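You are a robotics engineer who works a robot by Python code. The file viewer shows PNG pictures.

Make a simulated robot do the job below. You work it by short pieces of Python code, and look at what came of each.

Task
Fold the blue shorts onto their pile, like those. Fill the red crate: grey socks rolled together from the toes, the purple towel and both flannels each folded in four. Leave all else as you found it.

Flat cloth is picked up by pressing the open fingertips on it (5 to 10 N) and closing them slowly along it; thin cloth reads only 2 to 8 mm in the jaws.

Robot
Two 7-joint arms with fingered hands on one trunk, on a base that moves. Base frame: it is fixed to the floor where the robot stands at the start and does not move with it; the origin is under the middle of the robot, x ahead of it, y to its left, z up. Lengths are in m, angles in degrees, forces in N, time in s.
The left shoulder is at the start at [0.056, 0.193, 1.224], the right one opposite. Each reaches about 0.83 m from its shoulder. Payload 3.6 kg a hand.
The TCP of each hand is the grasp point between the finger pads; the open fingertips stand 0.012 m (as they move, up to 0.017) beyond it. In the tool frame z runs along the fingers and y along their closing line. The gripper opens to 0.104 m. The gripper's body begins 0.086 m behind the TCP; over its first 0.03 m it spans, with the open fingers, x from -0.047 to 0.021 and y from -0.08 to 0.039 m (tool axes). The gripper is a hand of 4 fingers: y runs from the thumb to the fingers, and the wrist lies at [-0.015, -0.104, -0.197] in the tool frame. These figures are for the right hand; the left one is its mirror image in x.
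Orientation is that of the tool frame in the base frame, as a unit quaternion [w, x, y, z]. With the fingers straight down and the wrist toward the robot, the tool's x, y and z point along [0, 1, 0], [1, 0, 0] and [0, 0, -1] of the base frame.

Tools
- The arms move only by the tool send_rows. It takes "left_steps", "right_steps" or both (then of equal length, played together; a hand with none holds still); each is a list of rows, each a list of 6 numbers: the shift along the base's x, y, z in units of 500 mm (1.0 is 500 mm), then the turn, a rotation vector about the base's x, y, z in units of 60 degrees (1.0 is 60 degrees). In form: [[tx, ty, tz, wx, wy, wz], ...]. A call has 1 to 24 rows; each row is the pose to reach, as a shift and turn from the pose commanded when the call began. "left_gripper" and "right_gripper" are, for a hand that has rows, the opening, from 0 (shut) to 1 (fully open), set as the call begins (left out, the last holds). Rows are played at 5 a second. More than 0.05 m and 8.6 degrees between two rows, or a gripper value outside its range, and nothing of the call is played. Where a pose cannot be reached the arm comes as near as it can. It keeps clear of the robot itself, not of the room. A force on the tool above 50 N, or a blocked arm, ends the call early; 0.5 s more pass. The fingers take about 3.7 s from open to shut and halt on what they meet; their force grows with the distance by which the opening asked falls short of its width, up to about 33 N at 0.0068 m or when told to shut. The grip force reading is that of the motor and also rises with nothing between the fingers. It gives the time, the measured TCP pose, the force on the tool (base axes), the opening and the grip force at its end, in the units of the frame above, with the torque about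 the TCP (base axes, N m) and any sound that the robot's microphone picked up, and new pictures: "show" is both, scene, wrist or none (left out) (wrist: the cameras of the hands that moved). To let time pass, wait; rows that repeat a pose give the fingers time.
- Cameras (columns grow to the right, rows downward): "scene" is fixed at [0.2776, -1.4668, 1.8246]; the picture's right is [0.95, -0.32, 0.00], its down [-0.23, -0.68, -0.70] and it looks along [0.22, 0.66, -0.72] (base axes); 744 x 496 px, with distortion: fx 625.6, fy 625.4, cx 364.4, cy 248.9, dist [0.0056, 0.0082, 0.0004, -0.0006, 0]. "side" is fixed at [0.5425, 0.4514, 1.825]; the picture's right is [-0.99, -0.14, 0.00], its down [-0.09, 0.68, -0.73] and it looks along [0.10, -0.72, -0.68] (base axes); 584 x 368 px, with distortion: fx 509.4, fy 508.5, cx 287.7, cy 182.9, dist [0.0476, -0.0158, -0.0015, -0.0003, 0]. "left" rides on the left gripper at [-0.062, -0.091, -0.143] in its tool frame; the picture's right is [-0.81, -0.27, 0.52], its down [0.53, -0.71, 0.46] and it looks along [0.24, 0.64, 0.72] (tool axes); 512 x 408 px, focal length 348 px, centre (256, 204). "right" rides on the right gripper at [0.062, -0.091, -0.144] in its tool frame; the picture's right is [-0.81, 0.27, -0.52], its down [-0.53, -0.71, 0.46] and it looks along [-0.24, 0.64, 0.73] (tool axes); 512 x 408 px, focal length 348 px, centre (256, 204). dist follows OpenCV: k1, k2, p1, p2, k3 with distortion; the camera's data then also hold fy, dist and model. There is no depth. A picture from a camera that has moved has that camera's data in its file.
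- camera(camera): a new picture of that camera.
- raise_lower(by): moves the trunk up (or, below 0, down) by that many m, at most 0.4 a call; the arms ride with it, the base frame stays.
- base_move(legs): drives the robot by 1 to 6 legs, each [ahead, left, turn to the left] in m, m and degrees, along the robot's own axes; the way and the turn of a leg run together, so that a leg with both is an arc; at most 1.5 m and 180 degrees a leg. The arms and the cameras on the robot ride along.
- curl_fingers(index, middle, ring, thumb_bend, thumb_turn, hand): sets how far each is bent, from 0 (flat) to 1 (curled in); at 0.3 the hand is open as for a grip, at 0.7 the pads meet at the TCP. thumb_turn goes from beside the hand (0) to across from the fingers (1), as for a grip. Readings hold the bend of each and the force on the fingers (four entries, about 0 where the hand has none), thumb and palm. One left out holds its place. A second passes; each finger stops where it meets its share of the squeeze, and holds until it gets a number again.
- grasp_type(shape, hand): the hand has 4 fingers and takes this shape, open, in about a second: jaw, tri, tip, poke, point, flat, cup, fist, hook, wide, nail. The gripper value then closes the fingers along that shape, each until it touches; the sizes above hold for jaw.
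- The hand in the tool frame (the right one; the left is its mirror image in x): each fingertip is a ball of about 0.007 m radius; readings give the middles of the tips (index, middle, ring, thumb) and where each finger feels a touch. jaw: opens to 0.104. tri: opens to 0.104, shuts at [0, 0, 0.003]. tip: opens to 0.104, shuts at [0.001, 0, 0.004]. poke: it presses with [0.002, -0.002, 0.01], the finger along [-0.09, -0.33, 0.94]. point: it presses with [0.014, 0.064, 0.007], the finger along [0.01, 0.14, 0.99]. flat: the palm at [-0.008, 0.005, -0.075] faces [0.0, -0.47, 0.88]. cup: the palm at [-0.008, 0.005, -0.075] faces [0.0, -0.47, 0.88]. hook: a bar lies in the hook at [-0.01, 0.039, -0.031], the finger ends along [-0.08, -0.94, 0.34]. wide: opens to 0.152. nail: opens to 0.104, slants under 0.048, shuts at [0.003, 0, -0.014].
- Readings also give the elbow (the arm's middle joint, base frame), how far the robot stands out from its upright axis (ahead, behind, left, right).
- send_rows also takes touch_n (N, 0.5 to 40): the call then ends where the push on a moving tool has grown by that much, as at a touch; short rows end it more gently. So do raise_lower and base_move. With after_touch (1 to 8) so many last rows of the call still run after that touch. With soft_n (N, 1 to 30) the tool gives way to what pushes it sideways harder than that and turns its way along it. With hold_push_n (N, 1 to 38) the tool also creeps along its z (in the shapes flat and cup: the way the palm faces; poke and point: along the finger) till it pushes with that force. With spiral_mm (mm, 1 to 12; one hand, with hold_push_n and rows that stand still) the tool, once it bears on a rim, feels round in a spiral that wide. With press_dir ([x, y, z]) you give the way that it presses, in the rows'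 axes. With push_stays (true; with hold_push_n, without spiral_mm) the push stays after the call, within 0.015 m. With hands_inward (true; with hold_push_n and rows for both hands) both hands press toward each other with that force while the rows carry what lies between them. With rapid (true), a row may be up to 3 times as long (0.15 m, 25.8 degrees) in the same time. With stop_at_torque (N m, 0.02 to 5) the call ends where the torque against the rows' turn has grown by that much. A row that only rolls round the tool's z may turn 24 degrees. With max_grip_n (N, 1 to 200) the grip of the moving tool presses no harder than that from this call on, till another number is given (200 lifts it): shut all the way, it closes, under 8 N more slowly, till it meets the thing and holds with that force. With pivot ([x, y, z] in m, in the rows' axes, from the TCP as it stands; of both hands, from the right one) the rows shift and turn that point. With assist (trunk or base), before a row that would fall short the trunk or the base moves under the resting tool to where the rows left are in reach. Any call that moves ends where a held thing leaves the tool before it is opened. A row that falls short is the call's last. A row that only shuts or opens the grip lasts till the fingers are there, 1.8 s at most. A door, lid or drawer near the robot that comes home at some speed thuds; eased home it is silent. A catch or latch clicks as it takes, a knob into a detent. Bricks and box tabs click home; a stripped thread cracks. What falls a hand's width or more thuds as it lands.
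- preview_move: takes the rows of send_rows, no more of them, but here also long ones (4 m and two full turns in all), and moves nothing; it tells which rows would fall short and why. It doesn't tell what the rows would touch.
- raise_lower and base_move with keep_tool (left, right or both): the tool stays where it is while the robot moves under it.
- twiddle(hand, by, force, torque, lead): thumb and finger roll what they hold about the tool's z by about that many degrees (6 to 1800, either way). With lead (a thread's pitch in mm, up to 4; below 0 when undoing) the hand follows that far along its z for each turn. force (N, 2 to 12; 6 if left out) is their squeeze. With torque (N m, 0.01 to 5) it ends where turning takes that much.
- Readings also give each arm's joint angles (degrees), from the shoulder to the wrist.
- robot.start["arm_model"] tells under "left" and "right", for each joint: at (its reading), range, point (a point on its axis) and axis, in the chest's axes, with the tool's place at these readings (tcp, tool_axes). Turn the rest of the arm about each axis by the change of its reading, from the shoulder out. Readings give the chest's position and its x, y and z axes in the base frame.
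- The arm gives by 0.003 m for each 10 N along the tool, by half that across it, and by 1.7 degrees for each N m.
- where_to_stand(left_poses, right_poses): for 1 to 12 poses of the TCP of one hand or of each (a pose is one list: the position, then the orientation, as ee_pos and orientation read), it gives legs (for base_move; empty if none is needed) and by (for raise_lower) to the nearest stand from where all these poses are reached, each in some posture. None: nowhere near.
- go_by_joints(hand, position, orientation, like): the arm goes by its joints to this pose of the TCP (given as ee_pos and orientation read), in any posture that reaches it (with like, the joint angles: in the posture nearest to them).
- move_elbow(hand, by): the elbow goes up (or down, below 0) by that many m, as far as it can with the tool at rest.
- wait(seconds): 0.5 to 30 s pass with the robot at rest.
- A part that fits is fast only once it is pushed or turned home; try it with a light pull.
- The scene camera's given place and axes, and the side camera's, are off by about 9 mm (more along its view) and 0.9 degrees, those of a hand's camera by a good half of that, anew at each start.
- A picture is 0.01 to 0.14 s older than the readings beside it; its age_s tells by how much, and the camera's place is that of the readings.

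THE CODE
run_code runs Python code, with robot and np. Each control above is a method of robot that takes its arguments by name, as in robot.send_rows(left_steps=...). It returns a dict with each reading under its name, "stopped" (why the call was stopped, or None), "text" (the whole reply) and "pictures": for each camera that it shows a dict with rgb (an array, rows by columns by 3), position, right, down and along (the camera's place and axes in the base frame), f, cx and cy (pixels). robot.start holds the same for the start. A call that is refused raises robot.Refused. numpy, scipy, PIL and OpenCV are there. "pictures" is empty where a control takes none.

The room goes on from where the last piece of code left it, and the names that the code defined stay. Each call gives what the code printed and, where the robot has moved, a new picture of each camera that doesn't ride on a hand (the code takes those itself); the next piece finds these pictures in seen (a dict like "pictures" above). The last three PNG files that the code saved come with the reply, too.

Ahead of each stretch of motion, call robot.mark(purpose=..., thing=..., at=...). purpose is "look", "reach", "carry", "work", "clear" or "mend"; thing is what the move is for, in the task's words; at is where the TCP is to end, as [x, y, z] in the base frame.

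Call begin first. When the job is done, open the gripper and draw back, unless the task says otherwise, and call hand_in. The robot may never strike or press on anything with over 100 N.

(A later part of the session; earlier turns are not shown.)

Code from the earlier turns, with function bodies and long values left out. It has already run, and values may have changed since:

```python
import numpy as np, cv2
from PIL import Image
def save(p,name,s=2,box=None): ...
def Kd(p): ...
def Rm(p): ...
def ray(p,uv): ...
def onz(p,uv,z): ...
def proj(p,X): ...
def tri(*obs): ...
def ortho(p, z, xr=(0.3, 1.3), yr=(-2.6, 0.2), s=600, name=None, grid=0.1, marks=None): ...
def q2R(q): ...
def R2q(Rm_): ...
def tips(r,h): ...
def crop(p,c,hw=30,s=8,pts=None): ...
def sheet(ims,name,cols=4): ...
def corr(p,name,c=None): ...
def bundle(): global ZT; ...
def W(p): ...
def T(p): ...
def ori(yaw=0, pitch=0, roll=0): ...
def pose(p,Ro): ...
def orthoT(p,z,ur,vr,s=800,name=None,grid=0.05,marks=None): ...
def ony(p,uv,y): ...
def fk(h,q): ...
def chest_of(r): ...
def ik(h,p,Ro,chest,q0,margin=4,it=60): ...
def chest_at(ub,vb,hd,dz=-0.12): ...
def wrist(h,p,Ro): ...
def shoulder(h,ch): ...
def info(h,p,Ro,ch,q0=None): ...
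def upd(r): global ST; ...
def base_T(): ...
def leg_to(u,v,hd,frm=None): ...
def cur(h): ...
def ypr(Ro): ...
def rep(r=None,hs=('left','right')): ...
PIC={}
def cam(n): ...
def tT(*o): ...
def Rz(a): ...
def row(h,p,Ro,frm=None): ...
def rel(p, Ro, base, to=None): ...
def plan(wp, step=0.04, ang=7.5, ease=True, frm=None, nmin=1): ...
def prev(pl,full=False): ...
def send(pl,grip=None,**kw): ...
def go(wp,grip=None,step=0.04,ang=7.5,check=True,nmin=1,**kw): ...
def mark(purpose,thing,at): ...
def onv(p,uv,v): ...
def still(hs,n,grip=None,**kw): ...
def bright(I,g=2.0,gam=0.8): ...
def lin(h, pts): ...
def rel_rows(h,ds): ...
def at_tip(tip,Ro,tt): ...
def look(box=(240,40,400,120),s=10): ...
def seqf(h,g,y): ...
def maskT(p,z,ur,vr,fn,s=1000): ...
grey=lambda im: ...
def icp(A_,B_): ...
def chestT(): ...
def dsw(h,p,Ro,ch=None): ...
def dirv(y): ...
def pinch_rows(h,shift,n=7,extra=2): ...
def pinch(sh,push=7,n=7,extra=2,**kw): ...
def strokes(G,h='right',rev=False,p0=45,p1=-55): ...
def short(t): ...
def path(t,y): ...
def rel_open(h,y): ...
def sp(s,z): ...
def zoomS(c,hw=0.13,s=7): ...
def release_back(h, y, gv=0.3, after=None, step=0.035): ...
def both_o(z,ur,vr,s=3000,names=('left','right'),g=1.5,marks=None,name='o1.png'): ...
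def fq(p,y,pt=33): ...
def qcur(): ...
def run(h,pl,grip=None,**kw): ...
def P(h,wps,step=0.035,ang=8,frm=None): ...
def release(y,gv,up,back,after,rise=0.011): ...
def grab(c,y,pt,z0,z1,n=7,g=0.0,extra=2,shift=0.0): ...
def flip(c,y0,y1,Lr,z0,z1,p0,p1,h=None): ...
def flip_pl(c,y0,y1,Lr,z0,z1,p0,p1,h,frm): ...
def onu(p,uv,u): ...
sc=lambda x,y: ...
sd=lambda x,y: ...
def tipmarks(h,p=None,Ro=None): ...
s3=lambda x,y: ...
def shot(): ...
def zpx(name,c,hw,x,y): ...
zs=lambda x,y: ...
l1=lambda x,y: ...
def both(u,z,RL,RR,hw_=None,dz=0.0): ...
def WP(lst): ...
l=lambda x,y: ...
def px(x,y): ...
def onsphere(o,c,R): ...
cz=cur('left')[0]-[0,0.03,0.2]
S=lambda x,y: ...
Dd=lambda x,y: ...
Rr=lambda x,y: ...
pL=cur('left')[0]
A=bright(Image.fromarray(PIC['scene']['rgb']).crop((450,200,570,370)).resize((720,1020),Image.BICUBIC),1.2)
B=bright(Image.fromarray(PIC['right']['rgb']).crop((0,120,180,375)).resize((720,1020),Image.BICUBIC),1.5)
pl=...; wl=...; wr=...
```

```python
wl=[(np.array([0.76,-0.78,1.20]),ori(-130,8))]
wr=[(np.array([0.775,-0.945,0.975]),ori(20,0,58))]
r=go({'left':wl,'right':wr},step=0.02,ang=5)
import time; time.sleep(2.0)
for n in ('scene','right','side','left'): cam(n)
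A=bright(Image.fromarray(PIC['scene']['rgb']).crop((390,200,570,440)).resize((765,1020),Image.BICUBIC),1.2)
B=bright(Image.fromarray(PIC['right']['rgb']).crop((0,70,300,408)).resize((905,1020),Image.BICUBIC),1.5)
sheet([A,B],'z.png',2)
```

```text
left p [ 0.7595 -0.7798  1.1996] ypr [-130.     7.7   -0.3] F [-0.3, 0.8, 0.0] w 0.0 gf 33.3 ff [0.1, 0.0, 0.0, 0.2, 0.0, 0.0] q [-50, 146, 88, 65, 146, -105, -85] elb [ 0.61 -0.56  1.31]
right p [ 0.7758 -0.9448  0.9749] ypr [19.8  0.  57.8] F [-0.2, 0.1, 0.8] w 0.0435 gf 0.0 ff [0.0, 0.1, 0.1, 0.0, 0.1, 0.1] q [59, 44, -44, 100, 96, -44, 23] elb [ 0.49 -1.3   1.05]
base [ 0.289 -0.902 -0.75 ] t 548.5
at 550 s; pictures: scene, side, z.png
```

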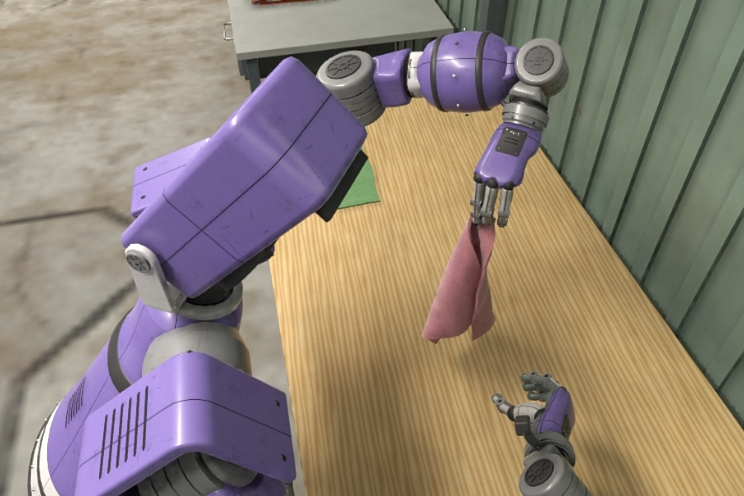

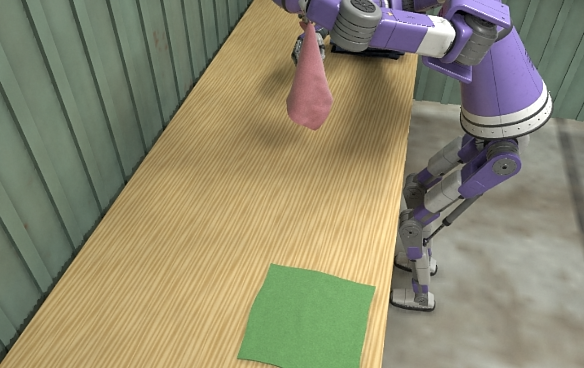

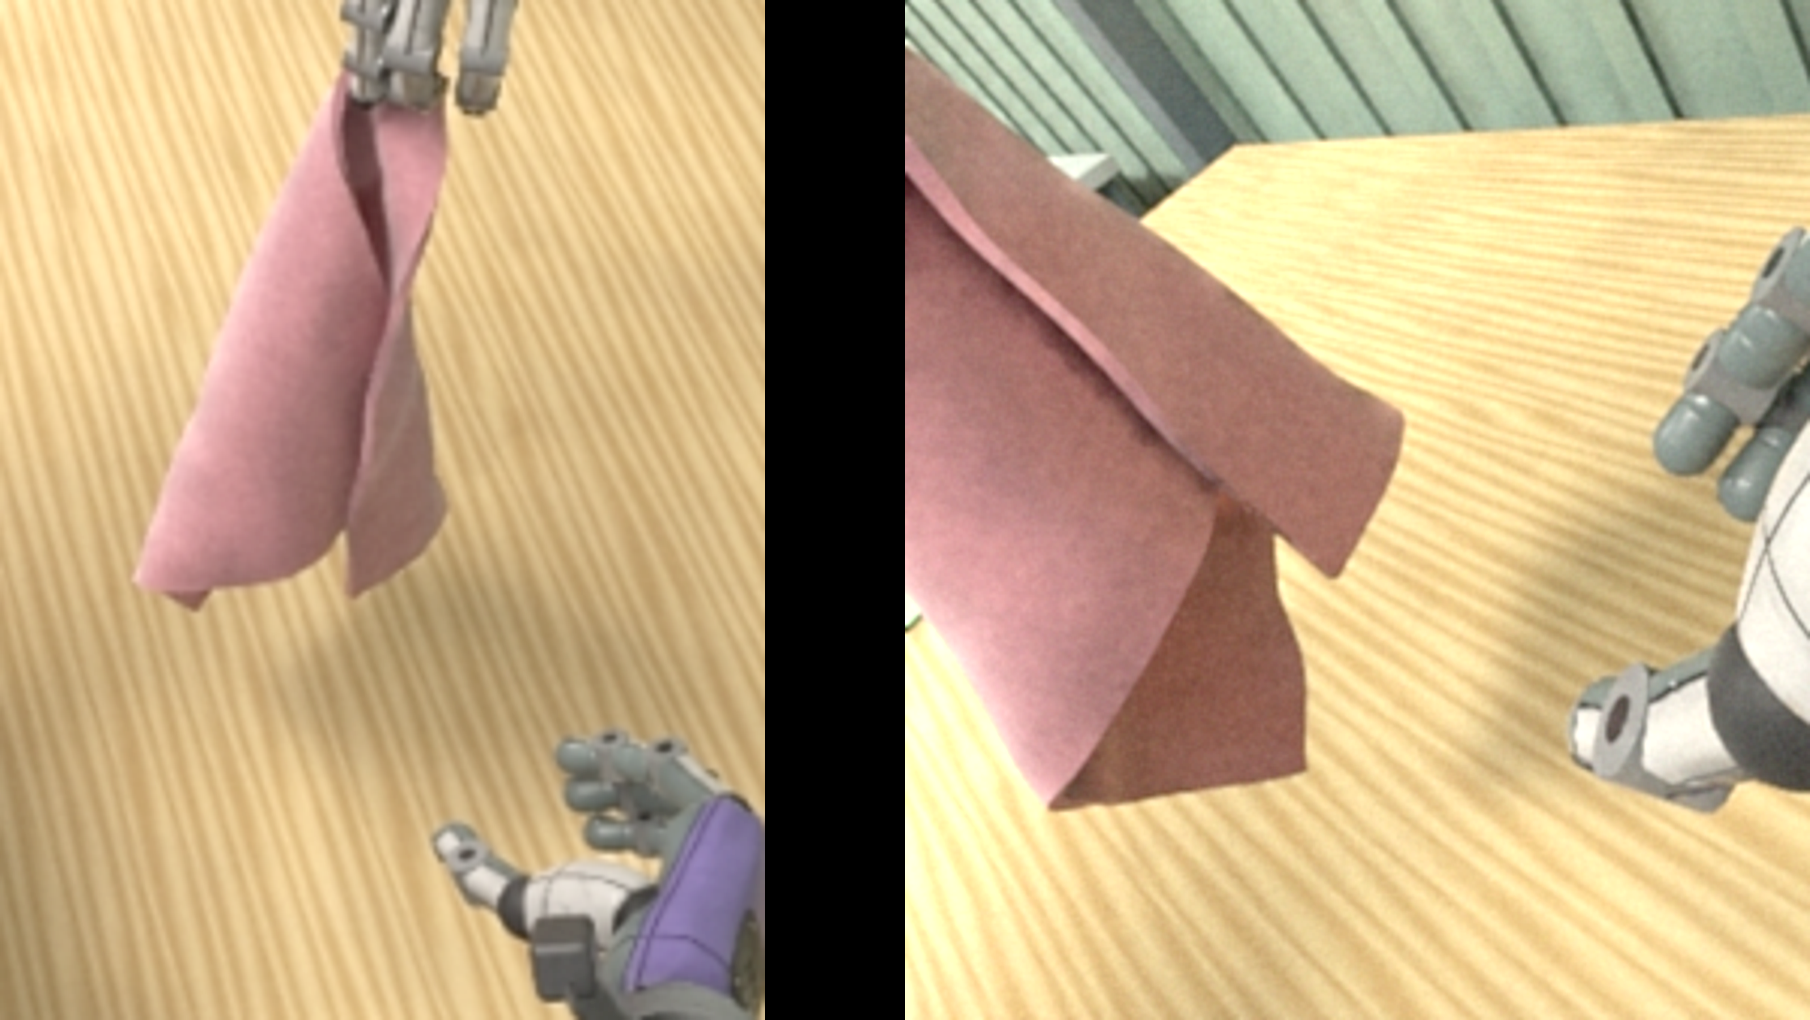

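```python
S=lambda x,y:(PIC['scene'],(390+x/4.25-0.5,200+y/4.25-0.5)); Rr=lambda x,y:(PIC['right'],((x-905)/3.017-0.5,70+y/3.017-0.5))
for nm,a,b in [('B',(352,599),(1335,577)),('C',(195,610),(1305,768)),('Lb',(137,580),(1052,808)),('far',(445,510),(1403,422)),('cross',(345,525),(1215,492))]:
    print(nm,tT(S(*a),Rr(*b)))
# edge curves: match by epipolar search
def curve3(sa,sb,fa,fb,n=6):
    sb=np.array(sb,float); tb=np.linspace(0,1,200); Bc=np.c_[np.interp(tb,np.linspace(0,1,len(sb)),sb[:,0]),np.interp(tb,np.linspace(0,1,len(sb)),sb[:,1])]
    for a in sa:
        best=None
        for b in Bc:
            X,e=tri(fa(*a),fb(*b)); s=sum(np.linalg.norm(k) for k in e)
            if best is None or s<best[0]: best=(s,T(X).round(3),b.round())
        print(a,best)
curve3([(347,530),(357,460),(370,380)],[(905,150),(1000,262),(1100,362),(1215,485),(1335,577)],S,Rr)
curve3([(385,578),(420,552),(440,525)],[(1335,577),(1370,520),(1395,470),(1403,422)],S,Rr)
curve3([(335,545),(300,570),(250,585)],[(1215,492),(1200,560),(1150,660),(1052,808)],S,Rr)
for n in ('scene','right'): cam(n)
A=bright(Image.fromarray(PIC['scene']['rgb']).crop((390,200,570,440)).resize((765,1020),Image.BICUBIC),1.2)
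B=bright(Image.fromarray(PIC['right']['rgb']).crop((0,70,300,408)).resize((905,1020),Image.BICUBIC),1.5)
sheet([A,B],'z.png',2)
```

```text
B (array([ 0.7546, -0.8195,  0.945 ]), [[1.7, -0.9], [-1.5, 4.0]])
C (array([ 0.7172, -0.7445,  0.8523]), [[1.2, -1.2], [-0.3, 3.3]])
Lb (array([ 0.6733, -0.7847,  0.9382]), [[1.1, -1.2], [-0.5, 3.9]])
far (array([ 0.8082, -0.7841,  0.9428]), [[1.5, -0.3], [-1.6, 2.3]])
cross (array([ 0.7506, -0.8098,  0.9816]), [[1.5, -0.7], [-1.7, 3.5]])
(347, 530) (np.float64(0.0), array([ 0.761, -0.786,  0.944]), array([1289.,  542.]))
(357, 460) (np.float64(0.1), array([ 0.758, -0.79 ,  0.995]), array([1164.,  430.]))
(370, 380) (np.float64(0.0), array([ 0.759, -0.788,  1.04 ]), array([1029.,  291.]))
(385, 578) (np.float64(0.1), array([ 0.768, -0.813,  0.945]), array([1354.,  546.]))
(420, 552) (np.float64(0.0), array([ 0.787, -0.803,  0.943]), array([1385.,  490.]))
(440, 525) (np.float64(0.0), array([ 0.802, -0.789,  0.94 ]), array([1398.,  453.]))
(335, 545) (np.float64(0.0), array([ 0.742, -0.817,  0.978]), array([1203.,  545.]))
(300, 570) (np.float64(0.0), array([ 0.725, -0.823,  0.974]), array([1172.,  615.]))
(250, 585) (np.float64(0.1), array([ 0.706, -0.82 ,  0.967]), array([1126.,  696.]))
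at 550 s; pictures: z.png
```

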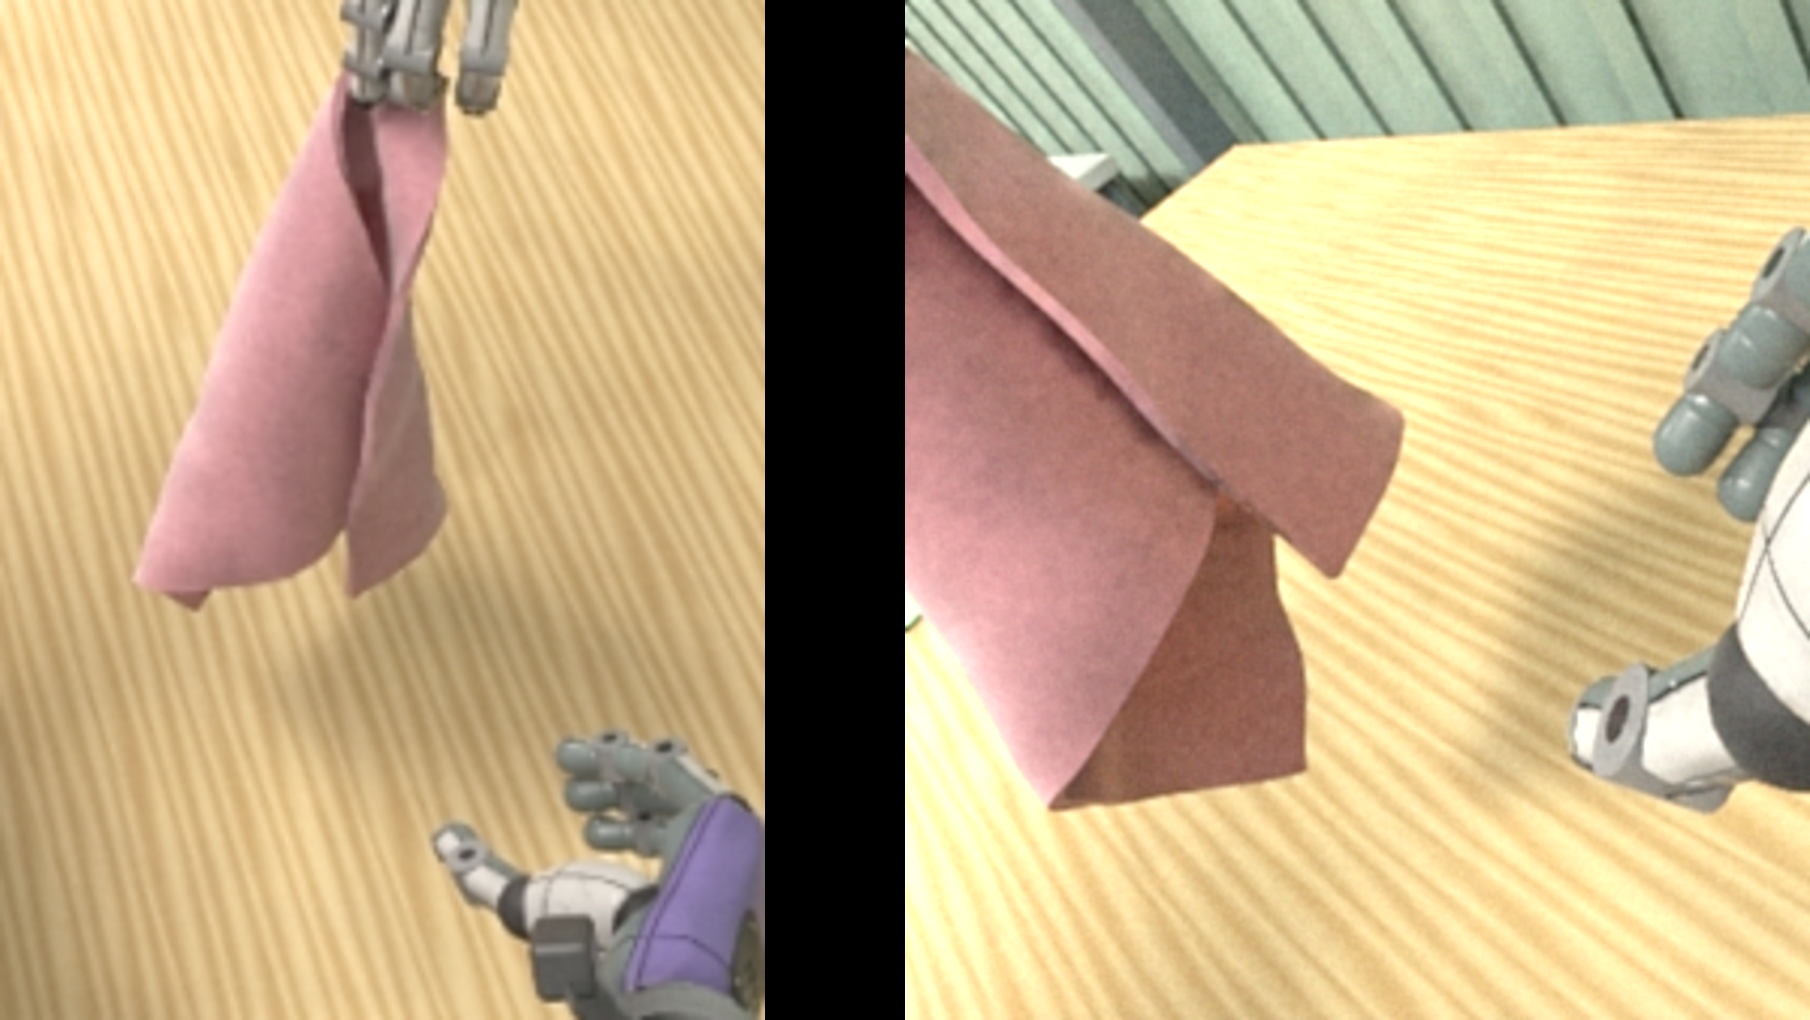

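```python
g=np.array([0.772,-0.807,0.9605]); ap=dirv(70)
wr=[(g-ap*0.085+[0.004,0,0.008],ori(-5,0,70)),(g-ap*0.045+[0,0,0.002],ori(-20,0,80)),(g,ori(-20,0,80))]
print(prev(plan({'right':wr},0.02,7),True))
mark('reach','pink flannel',g)
r=go({'right':wr},step=0.02,ang=7)
print(tipmarks('right').round(4))
for n in ('scene','right'): cam(n)
A=bright(Image.fromarray(PIC['scene']['rgb']).crop((410,230,530,390)).resize((765,1020),Image.BICUBIC),1.2)
B=bright(Image.fromarray(PIC['right']['rgb']).crop((100,100,400,408)).resize((993,1020),Image.BICUBIC),1.5)
sheet([A,B],'z.png',2)
```

```text
every row is in reach
right p [ 0.7711 -0.8065  0.9607] ypr [-21.3  -1.4  80.1] F [-0.7, 0.2, 0.5] w 0.0436 gf 0.0 ff [0.1, 0.0, 0.1, 0.0, 0.0, 0.2] q [22, 2, -30, 110, 9, -27, 77] elb [ 0.36 -1.09  0.91]
base [ 0.289 -0.902 -0.85 ] t 552.5 
[[ 0.8001 -0.812   0.9656]
 [ 0.799  -0.8141  0.9483]
 [ 0.7972 -0.8206  0.9344]
 [ 0.7434 -0.7938  0.9599]]
at 553 s; pictures: scene, side, z.png
```

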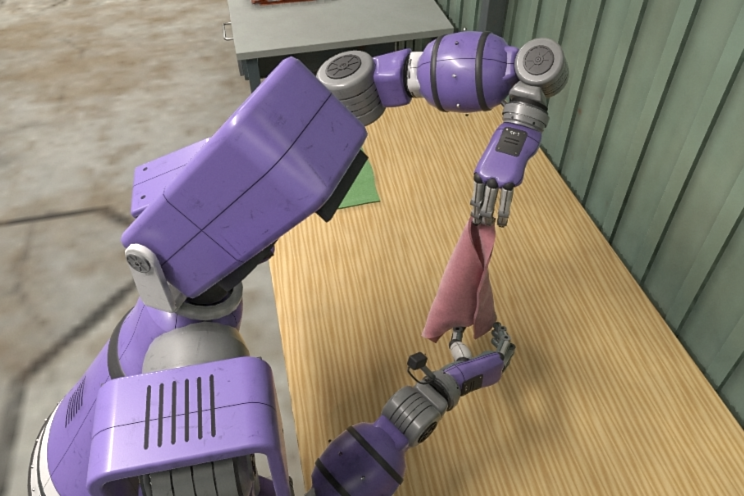

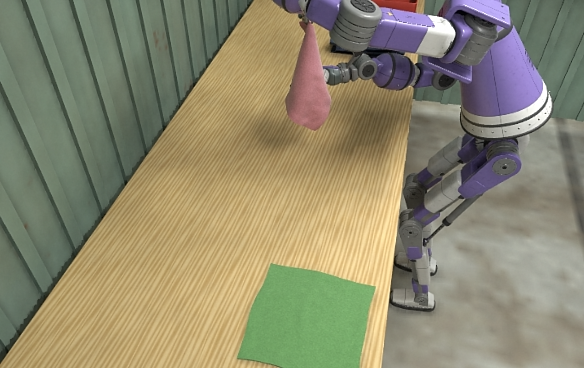

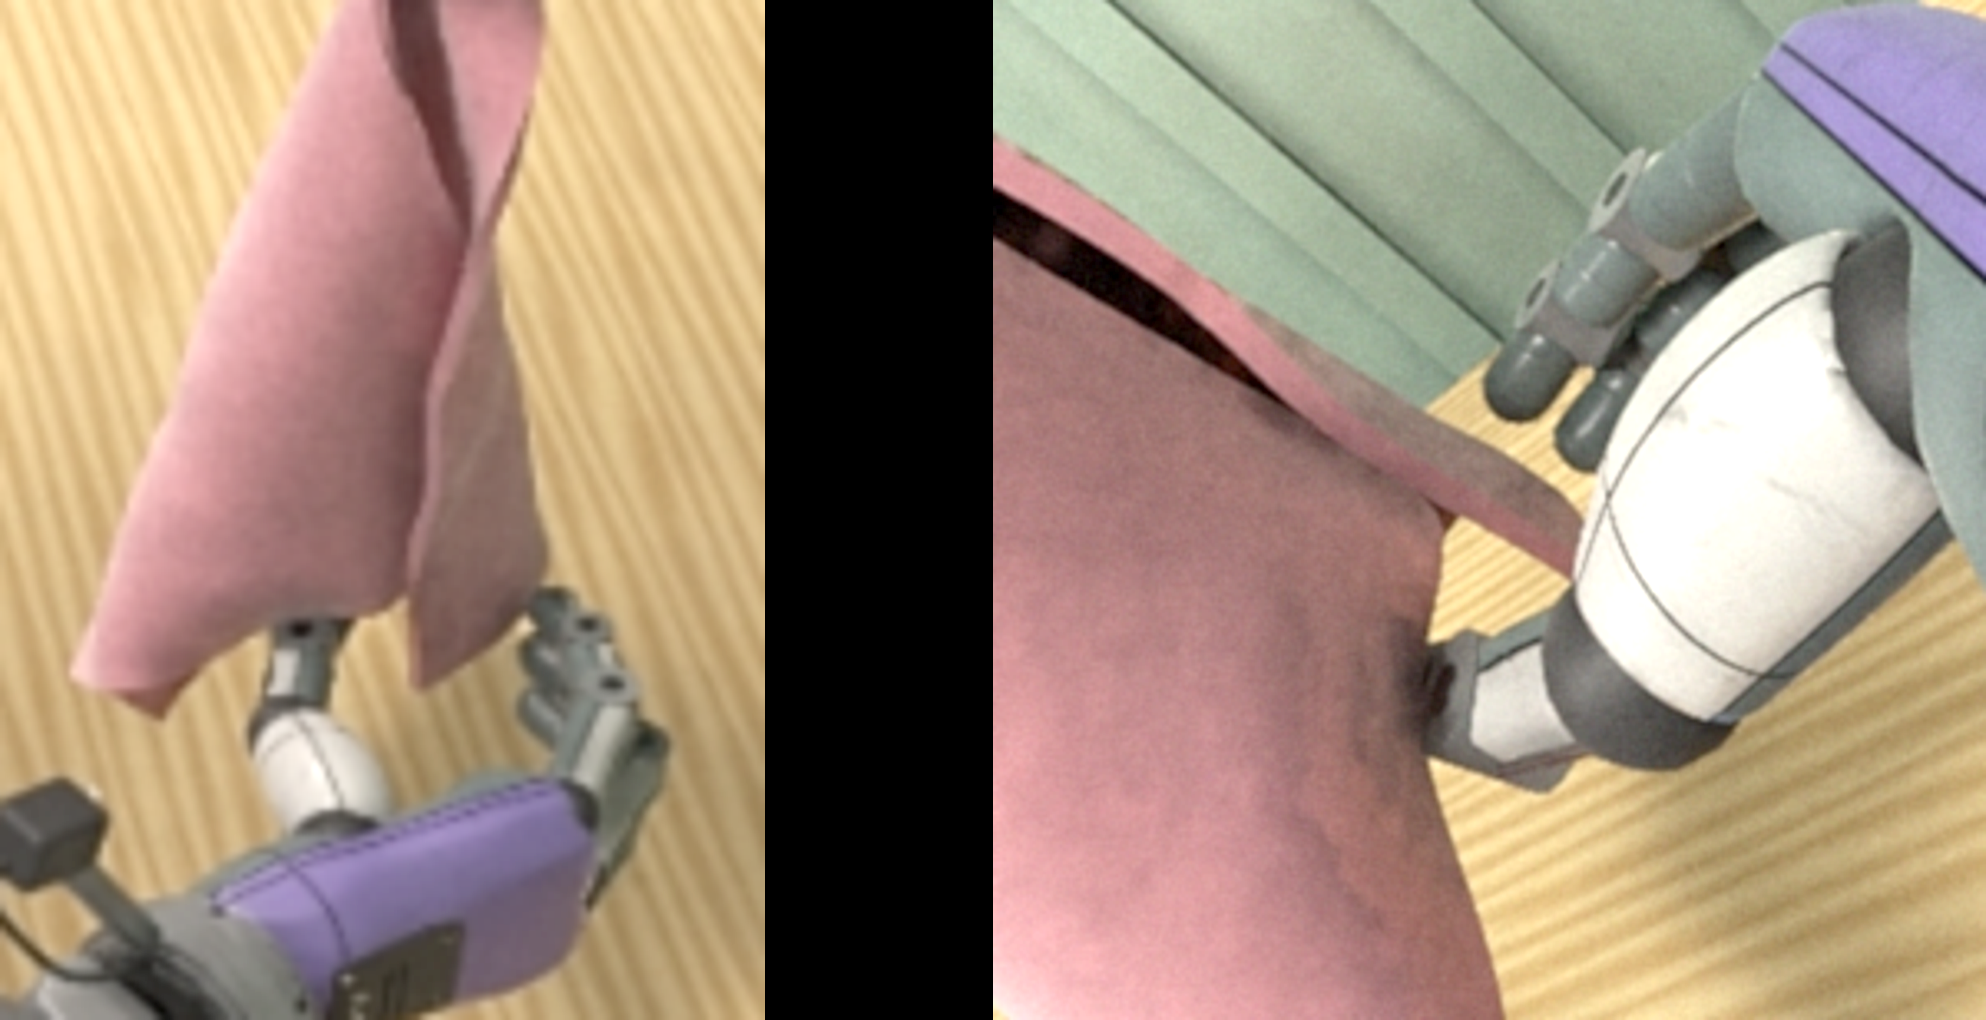

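```python
mark('work','pink flannel',g)
still(['right'],9,grip={'right':0.0})
print(tipmarks('right').round(4))
for n in ('scene','right'): cam(n)
A=bright(Image.fromarray(PIC['scene']['rgb']).crop((410,230,530,390)).resize((765,1020),Image.BICUBIC),1.2)
B=bright(Image.fromarray(PIC['right']['rgb']).crop((100,100,400,408)).resize((993,1020),Image.BICUBIC),1.5)
sheet([A,B],'z.png',2)
```

```text
right p [ 0.7716 -0.8066  0.9605] ypr [-22.1  -2.2  80.2] F [-0.4, 0.3, 0.4] w 0.0 gf 33.5 ff [0.0, 0.1, 0.1, 0.1, 0.0, 0.1] q [22, 2, -30, 110, 9, -27, 77] elb [ 0.36 -1.09  0.91]
base [ 0.289 -0.902 -0.75 ] t 557.1 
[[ 0.7771 -0.8031  0.9672]
 [ 0.7729 -0.8048  0.9483]
 [ 0.7689 -0.8111  0.9341]
 [ 0.7675 -0.8017  0.9586]]
at 557 s; pictures: scene, side, z.png
```

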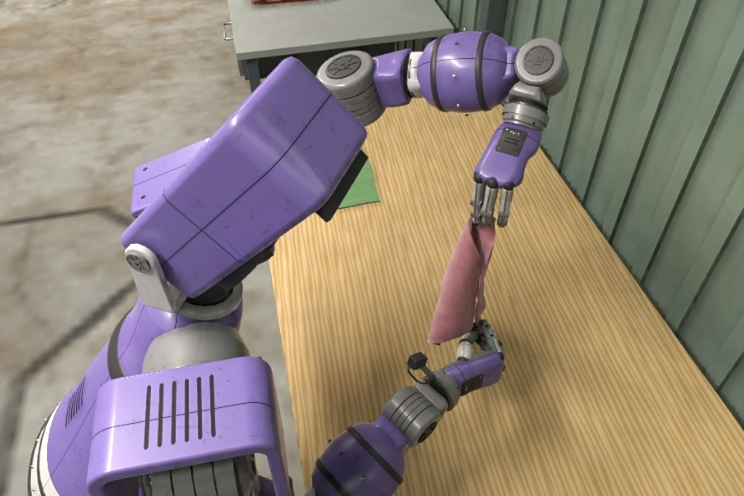

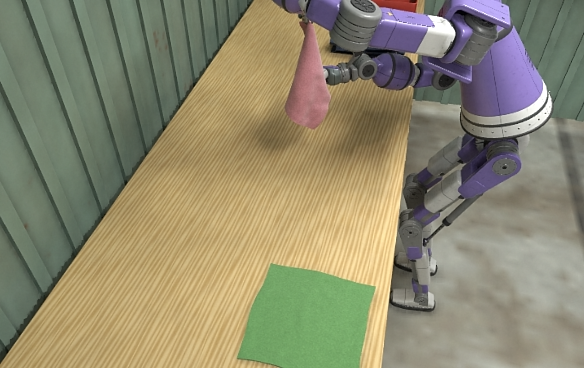

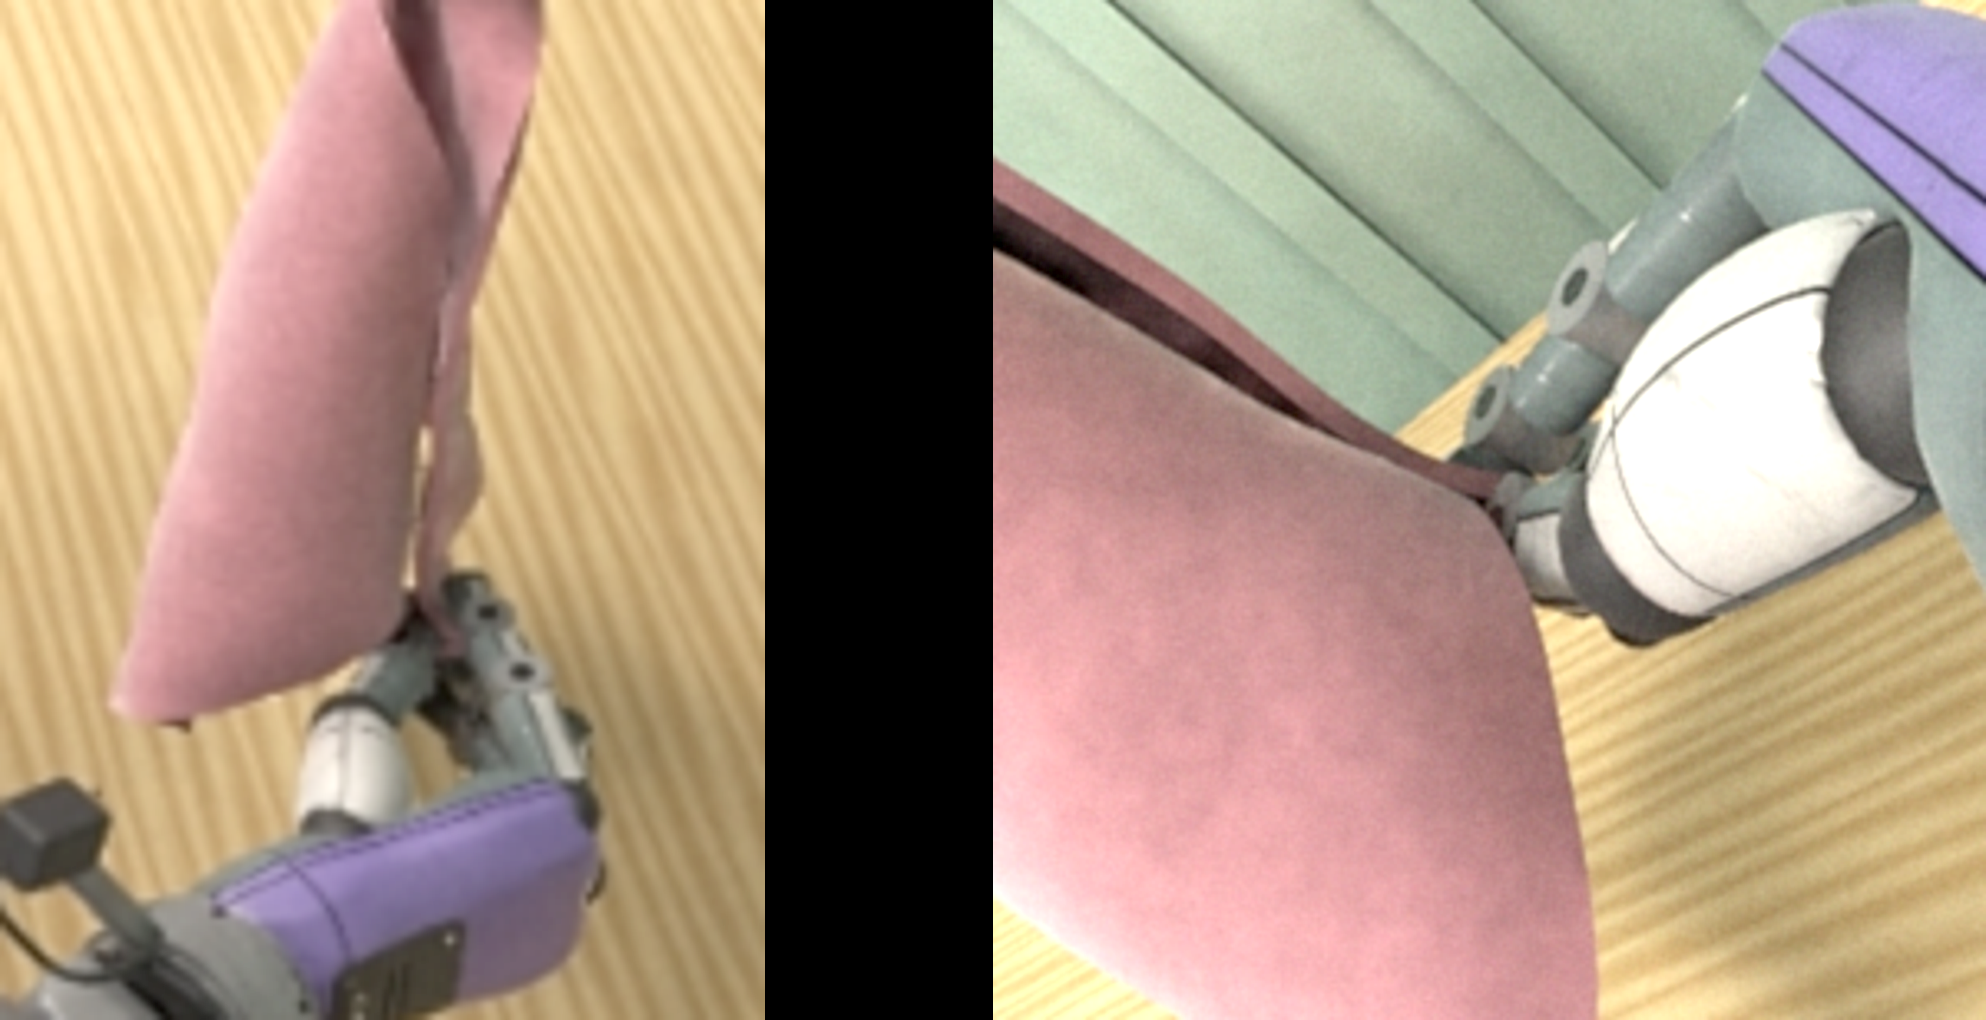

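```python
wl=[(np.array([0.79,-0.765,1.175]),ori(-110,8,10)),(np.array([0.83,-0.765,1.135]),ori(-90,8,22)),(np.array([0.865,-0.775,1.11]),ori(-75,8,30))]
wr=[(np.array([0.81,-0.90,1.0]),ori(-12,0,62)),(np.array([0.842,-0.975,1.065]),ori(-3,2,42)),(np.array([0.865,-1.008,1.11]),ori(3,5,25))]
pl=plan({'left':wl,'right':wr},0.025,6); print(len(pl['left']),prev(pl,True))
print([round(float(np.linalg.norm(a[0]-b[0])),3) for a,b in zip(pl['left'],pl['right'])])
mark('work','pink flannel',wr[-1][0])
r=go({'left':wl,'right':wr},step=0.025,ang=6)
time.sleep(1.0)
for n in ('scene','right','side','left'): cam(n)
sheet([bright(Image.fromarray(PIC[n]['rgb']).resize((900,717),Image.LANCZOS),1.3) for n in ('left','right')],'b.png',2)
cz=np.array([0.86,-0.89,0.98]); zoomS(cz,hw=0.22)
```

```text
13 every row is in reach
[0.238, 0.233, 0.229, 0.225, 0.222, 0.219, 0.217, 0.217, 0.22, 0.224, 0.228, 0.231, 0.233]
left p [ 0.8649 -0.7759  1.1099] ypr [-75.2   8.2  30.2] F [-0.8, -1.9, 0.3] w 0.0 gf 33.1 ff [0.0, 0.1, 0.0, 0.0, 0.0, 0.0] q [-46, 126, 71, 103, 104, -33, -42] elb [ 0.54 -0.48  1.29]
right p [ 0.8651 -1.0082  1.1097] ypr [ 3.2  4.9 24.6] F [0.1, 1.9, -0.1] w 0.0 gf 33.4 ff [0.1, 0.1, 0.0, 0.0, 0.0, 0.0] q [82, 36, -37, 104, 54, -81, 51] elb [ 0.57 -1.27  1.11]
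base [ 0.289 -0.902 -0.85 ] t 561.0
at 564 s; pictures: scene, side, b.png, zoom.png
```

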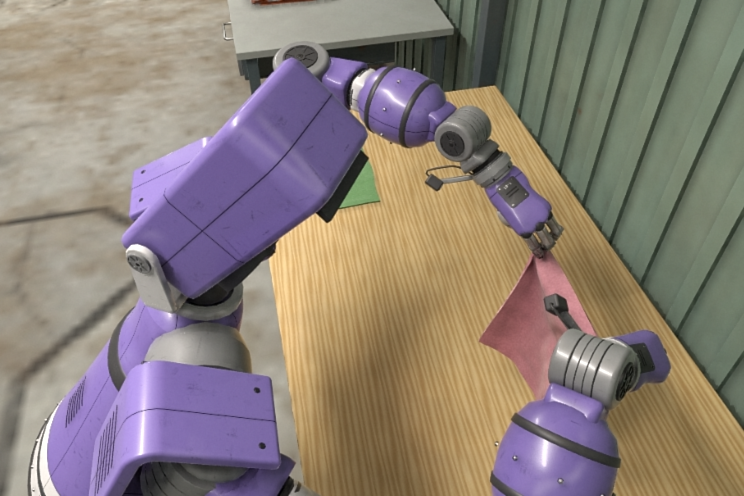

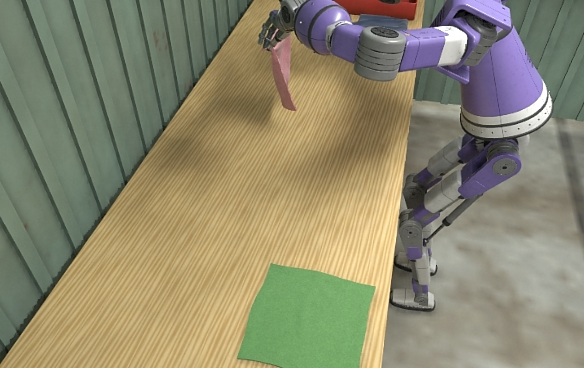

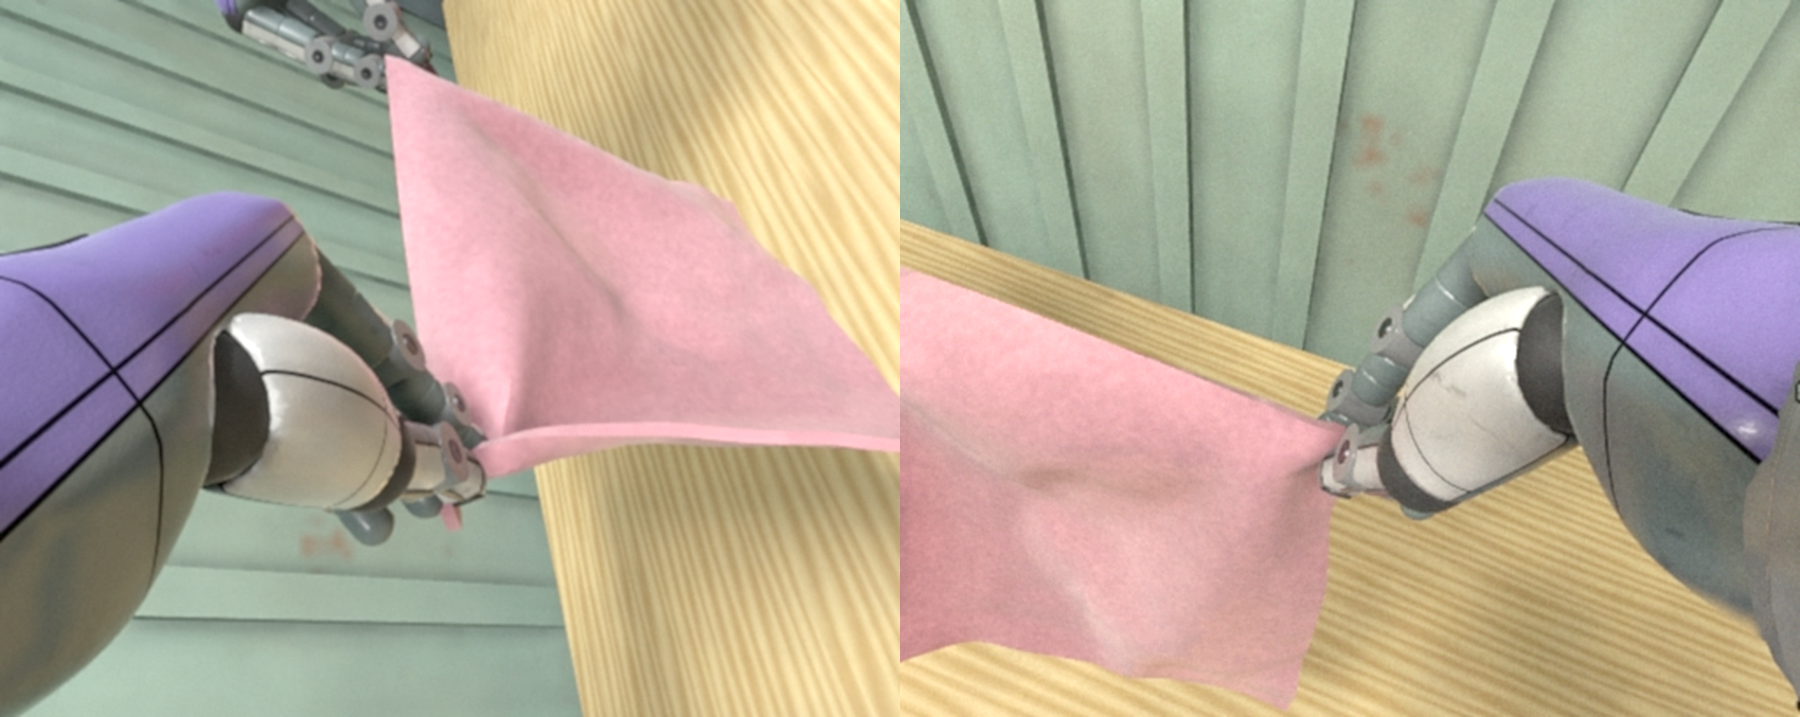

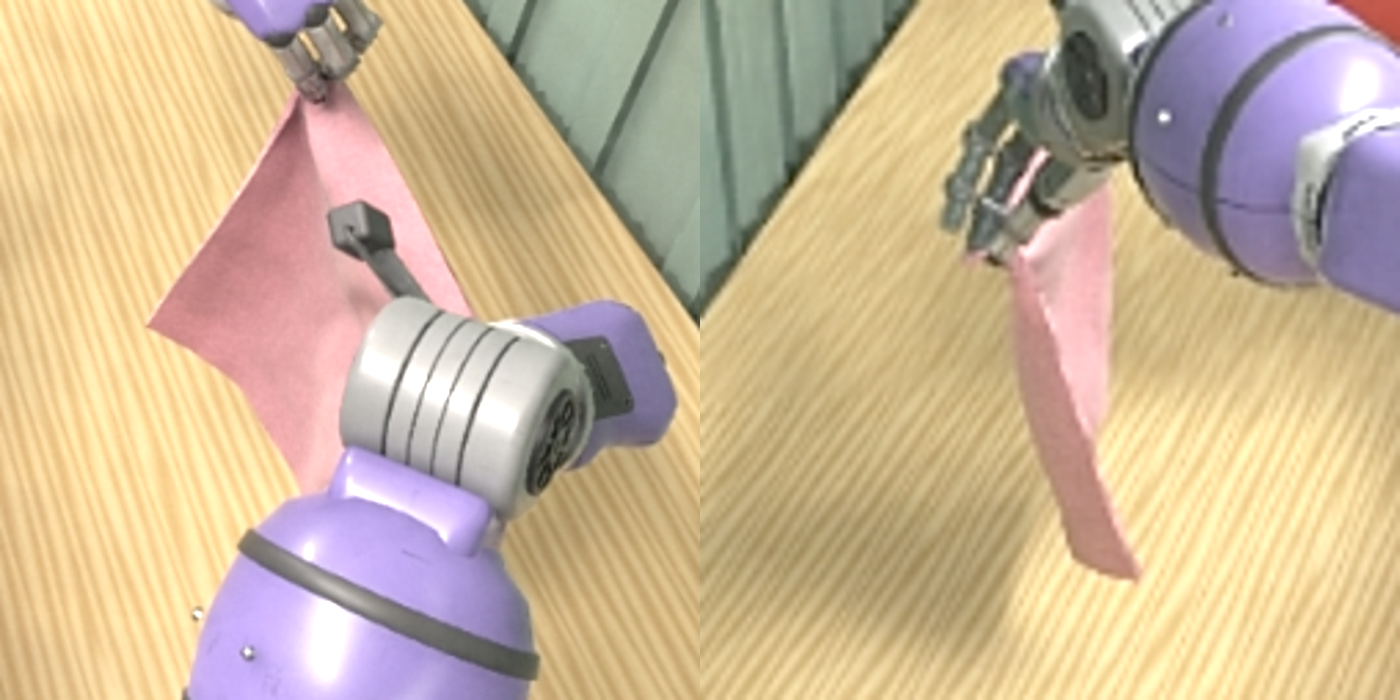

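```python
vL,vR=-0.777,-1.006
RL=ori(-65,8,35); RR=ori(3,8,25)
path=[(0.905,1.10),(0.935,1.08),(0.92,1.06),(0.87,1.05),(0.82,1.028),(0.77,0.985),(0.725,0.932)]
wl=[(np.array([u,vL,z]),RL) for u,z in path]; wr=[(np.array([u,vR,z]),RR) for u,z in path]
print([round(float(dsw('left',*w)),3) for w in wl],[round(float(dsw('right',*w)),3) for w in wr])
pl=plan({'left':wl,'right':wr},0.02,6); print(len(pl['left']),prev(pl,True))
mark('work','pink flannel',wr[-1][0])
r=go({'left':wl,'right':wr},step=0.02,ang=6)
for n in ('scene','right','side','left'): cam(n)
sheet([bright(Image.fromarray(PIC[n]['rgb']).resize((900,717),Image.LANCZOS),1.3) for n in ('left','right')],'b.png',2)
sheet([bright(orthoT(PIC[n],0.806,(0.66,0.98),(-1.08,-0.70),2000,grid=0.02),1.15) for n in ('left','right','scene','side')],'o1.png',2)
```

```text
[0.426, 0.455, 0.44, 0.391, 0.343, 0.302, 0.281] [0.443, 0.472, 0.457, 0.407, 0.359, 0.318, 0.295]
19 every row is in reach
left p [ 0.7251 -0.7769  0.9318] ypr [-65.1   7.9  34.8] F [-0.2, -0.7, 0.2] w 0.0 gf 32.9 ff [0.0, 0.0, 0.0, 0.0, 0.0, 0.0] q [-56, 121, 44, 136, -2, -39, 50] elb [ 0.53 -0.46  1.24]
right p [ 0.725  -1.0056  0.9325] ypr [ 2.9  8.  25.2] F [-0.2, 1.5, 0.2] w 0.0 gf 32.9 ff [0.1, 0.1, 0.0, 0.0, 0.0, 0.1] q [41, 50, -39, 133, 26, -62, 68] elb [ 0.42 -1.33  1.03]
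base [ 0.289 -0.902 -0.75 ] t 569.1
at 569 s; pictures: scene, side, b.png, o1.png
```

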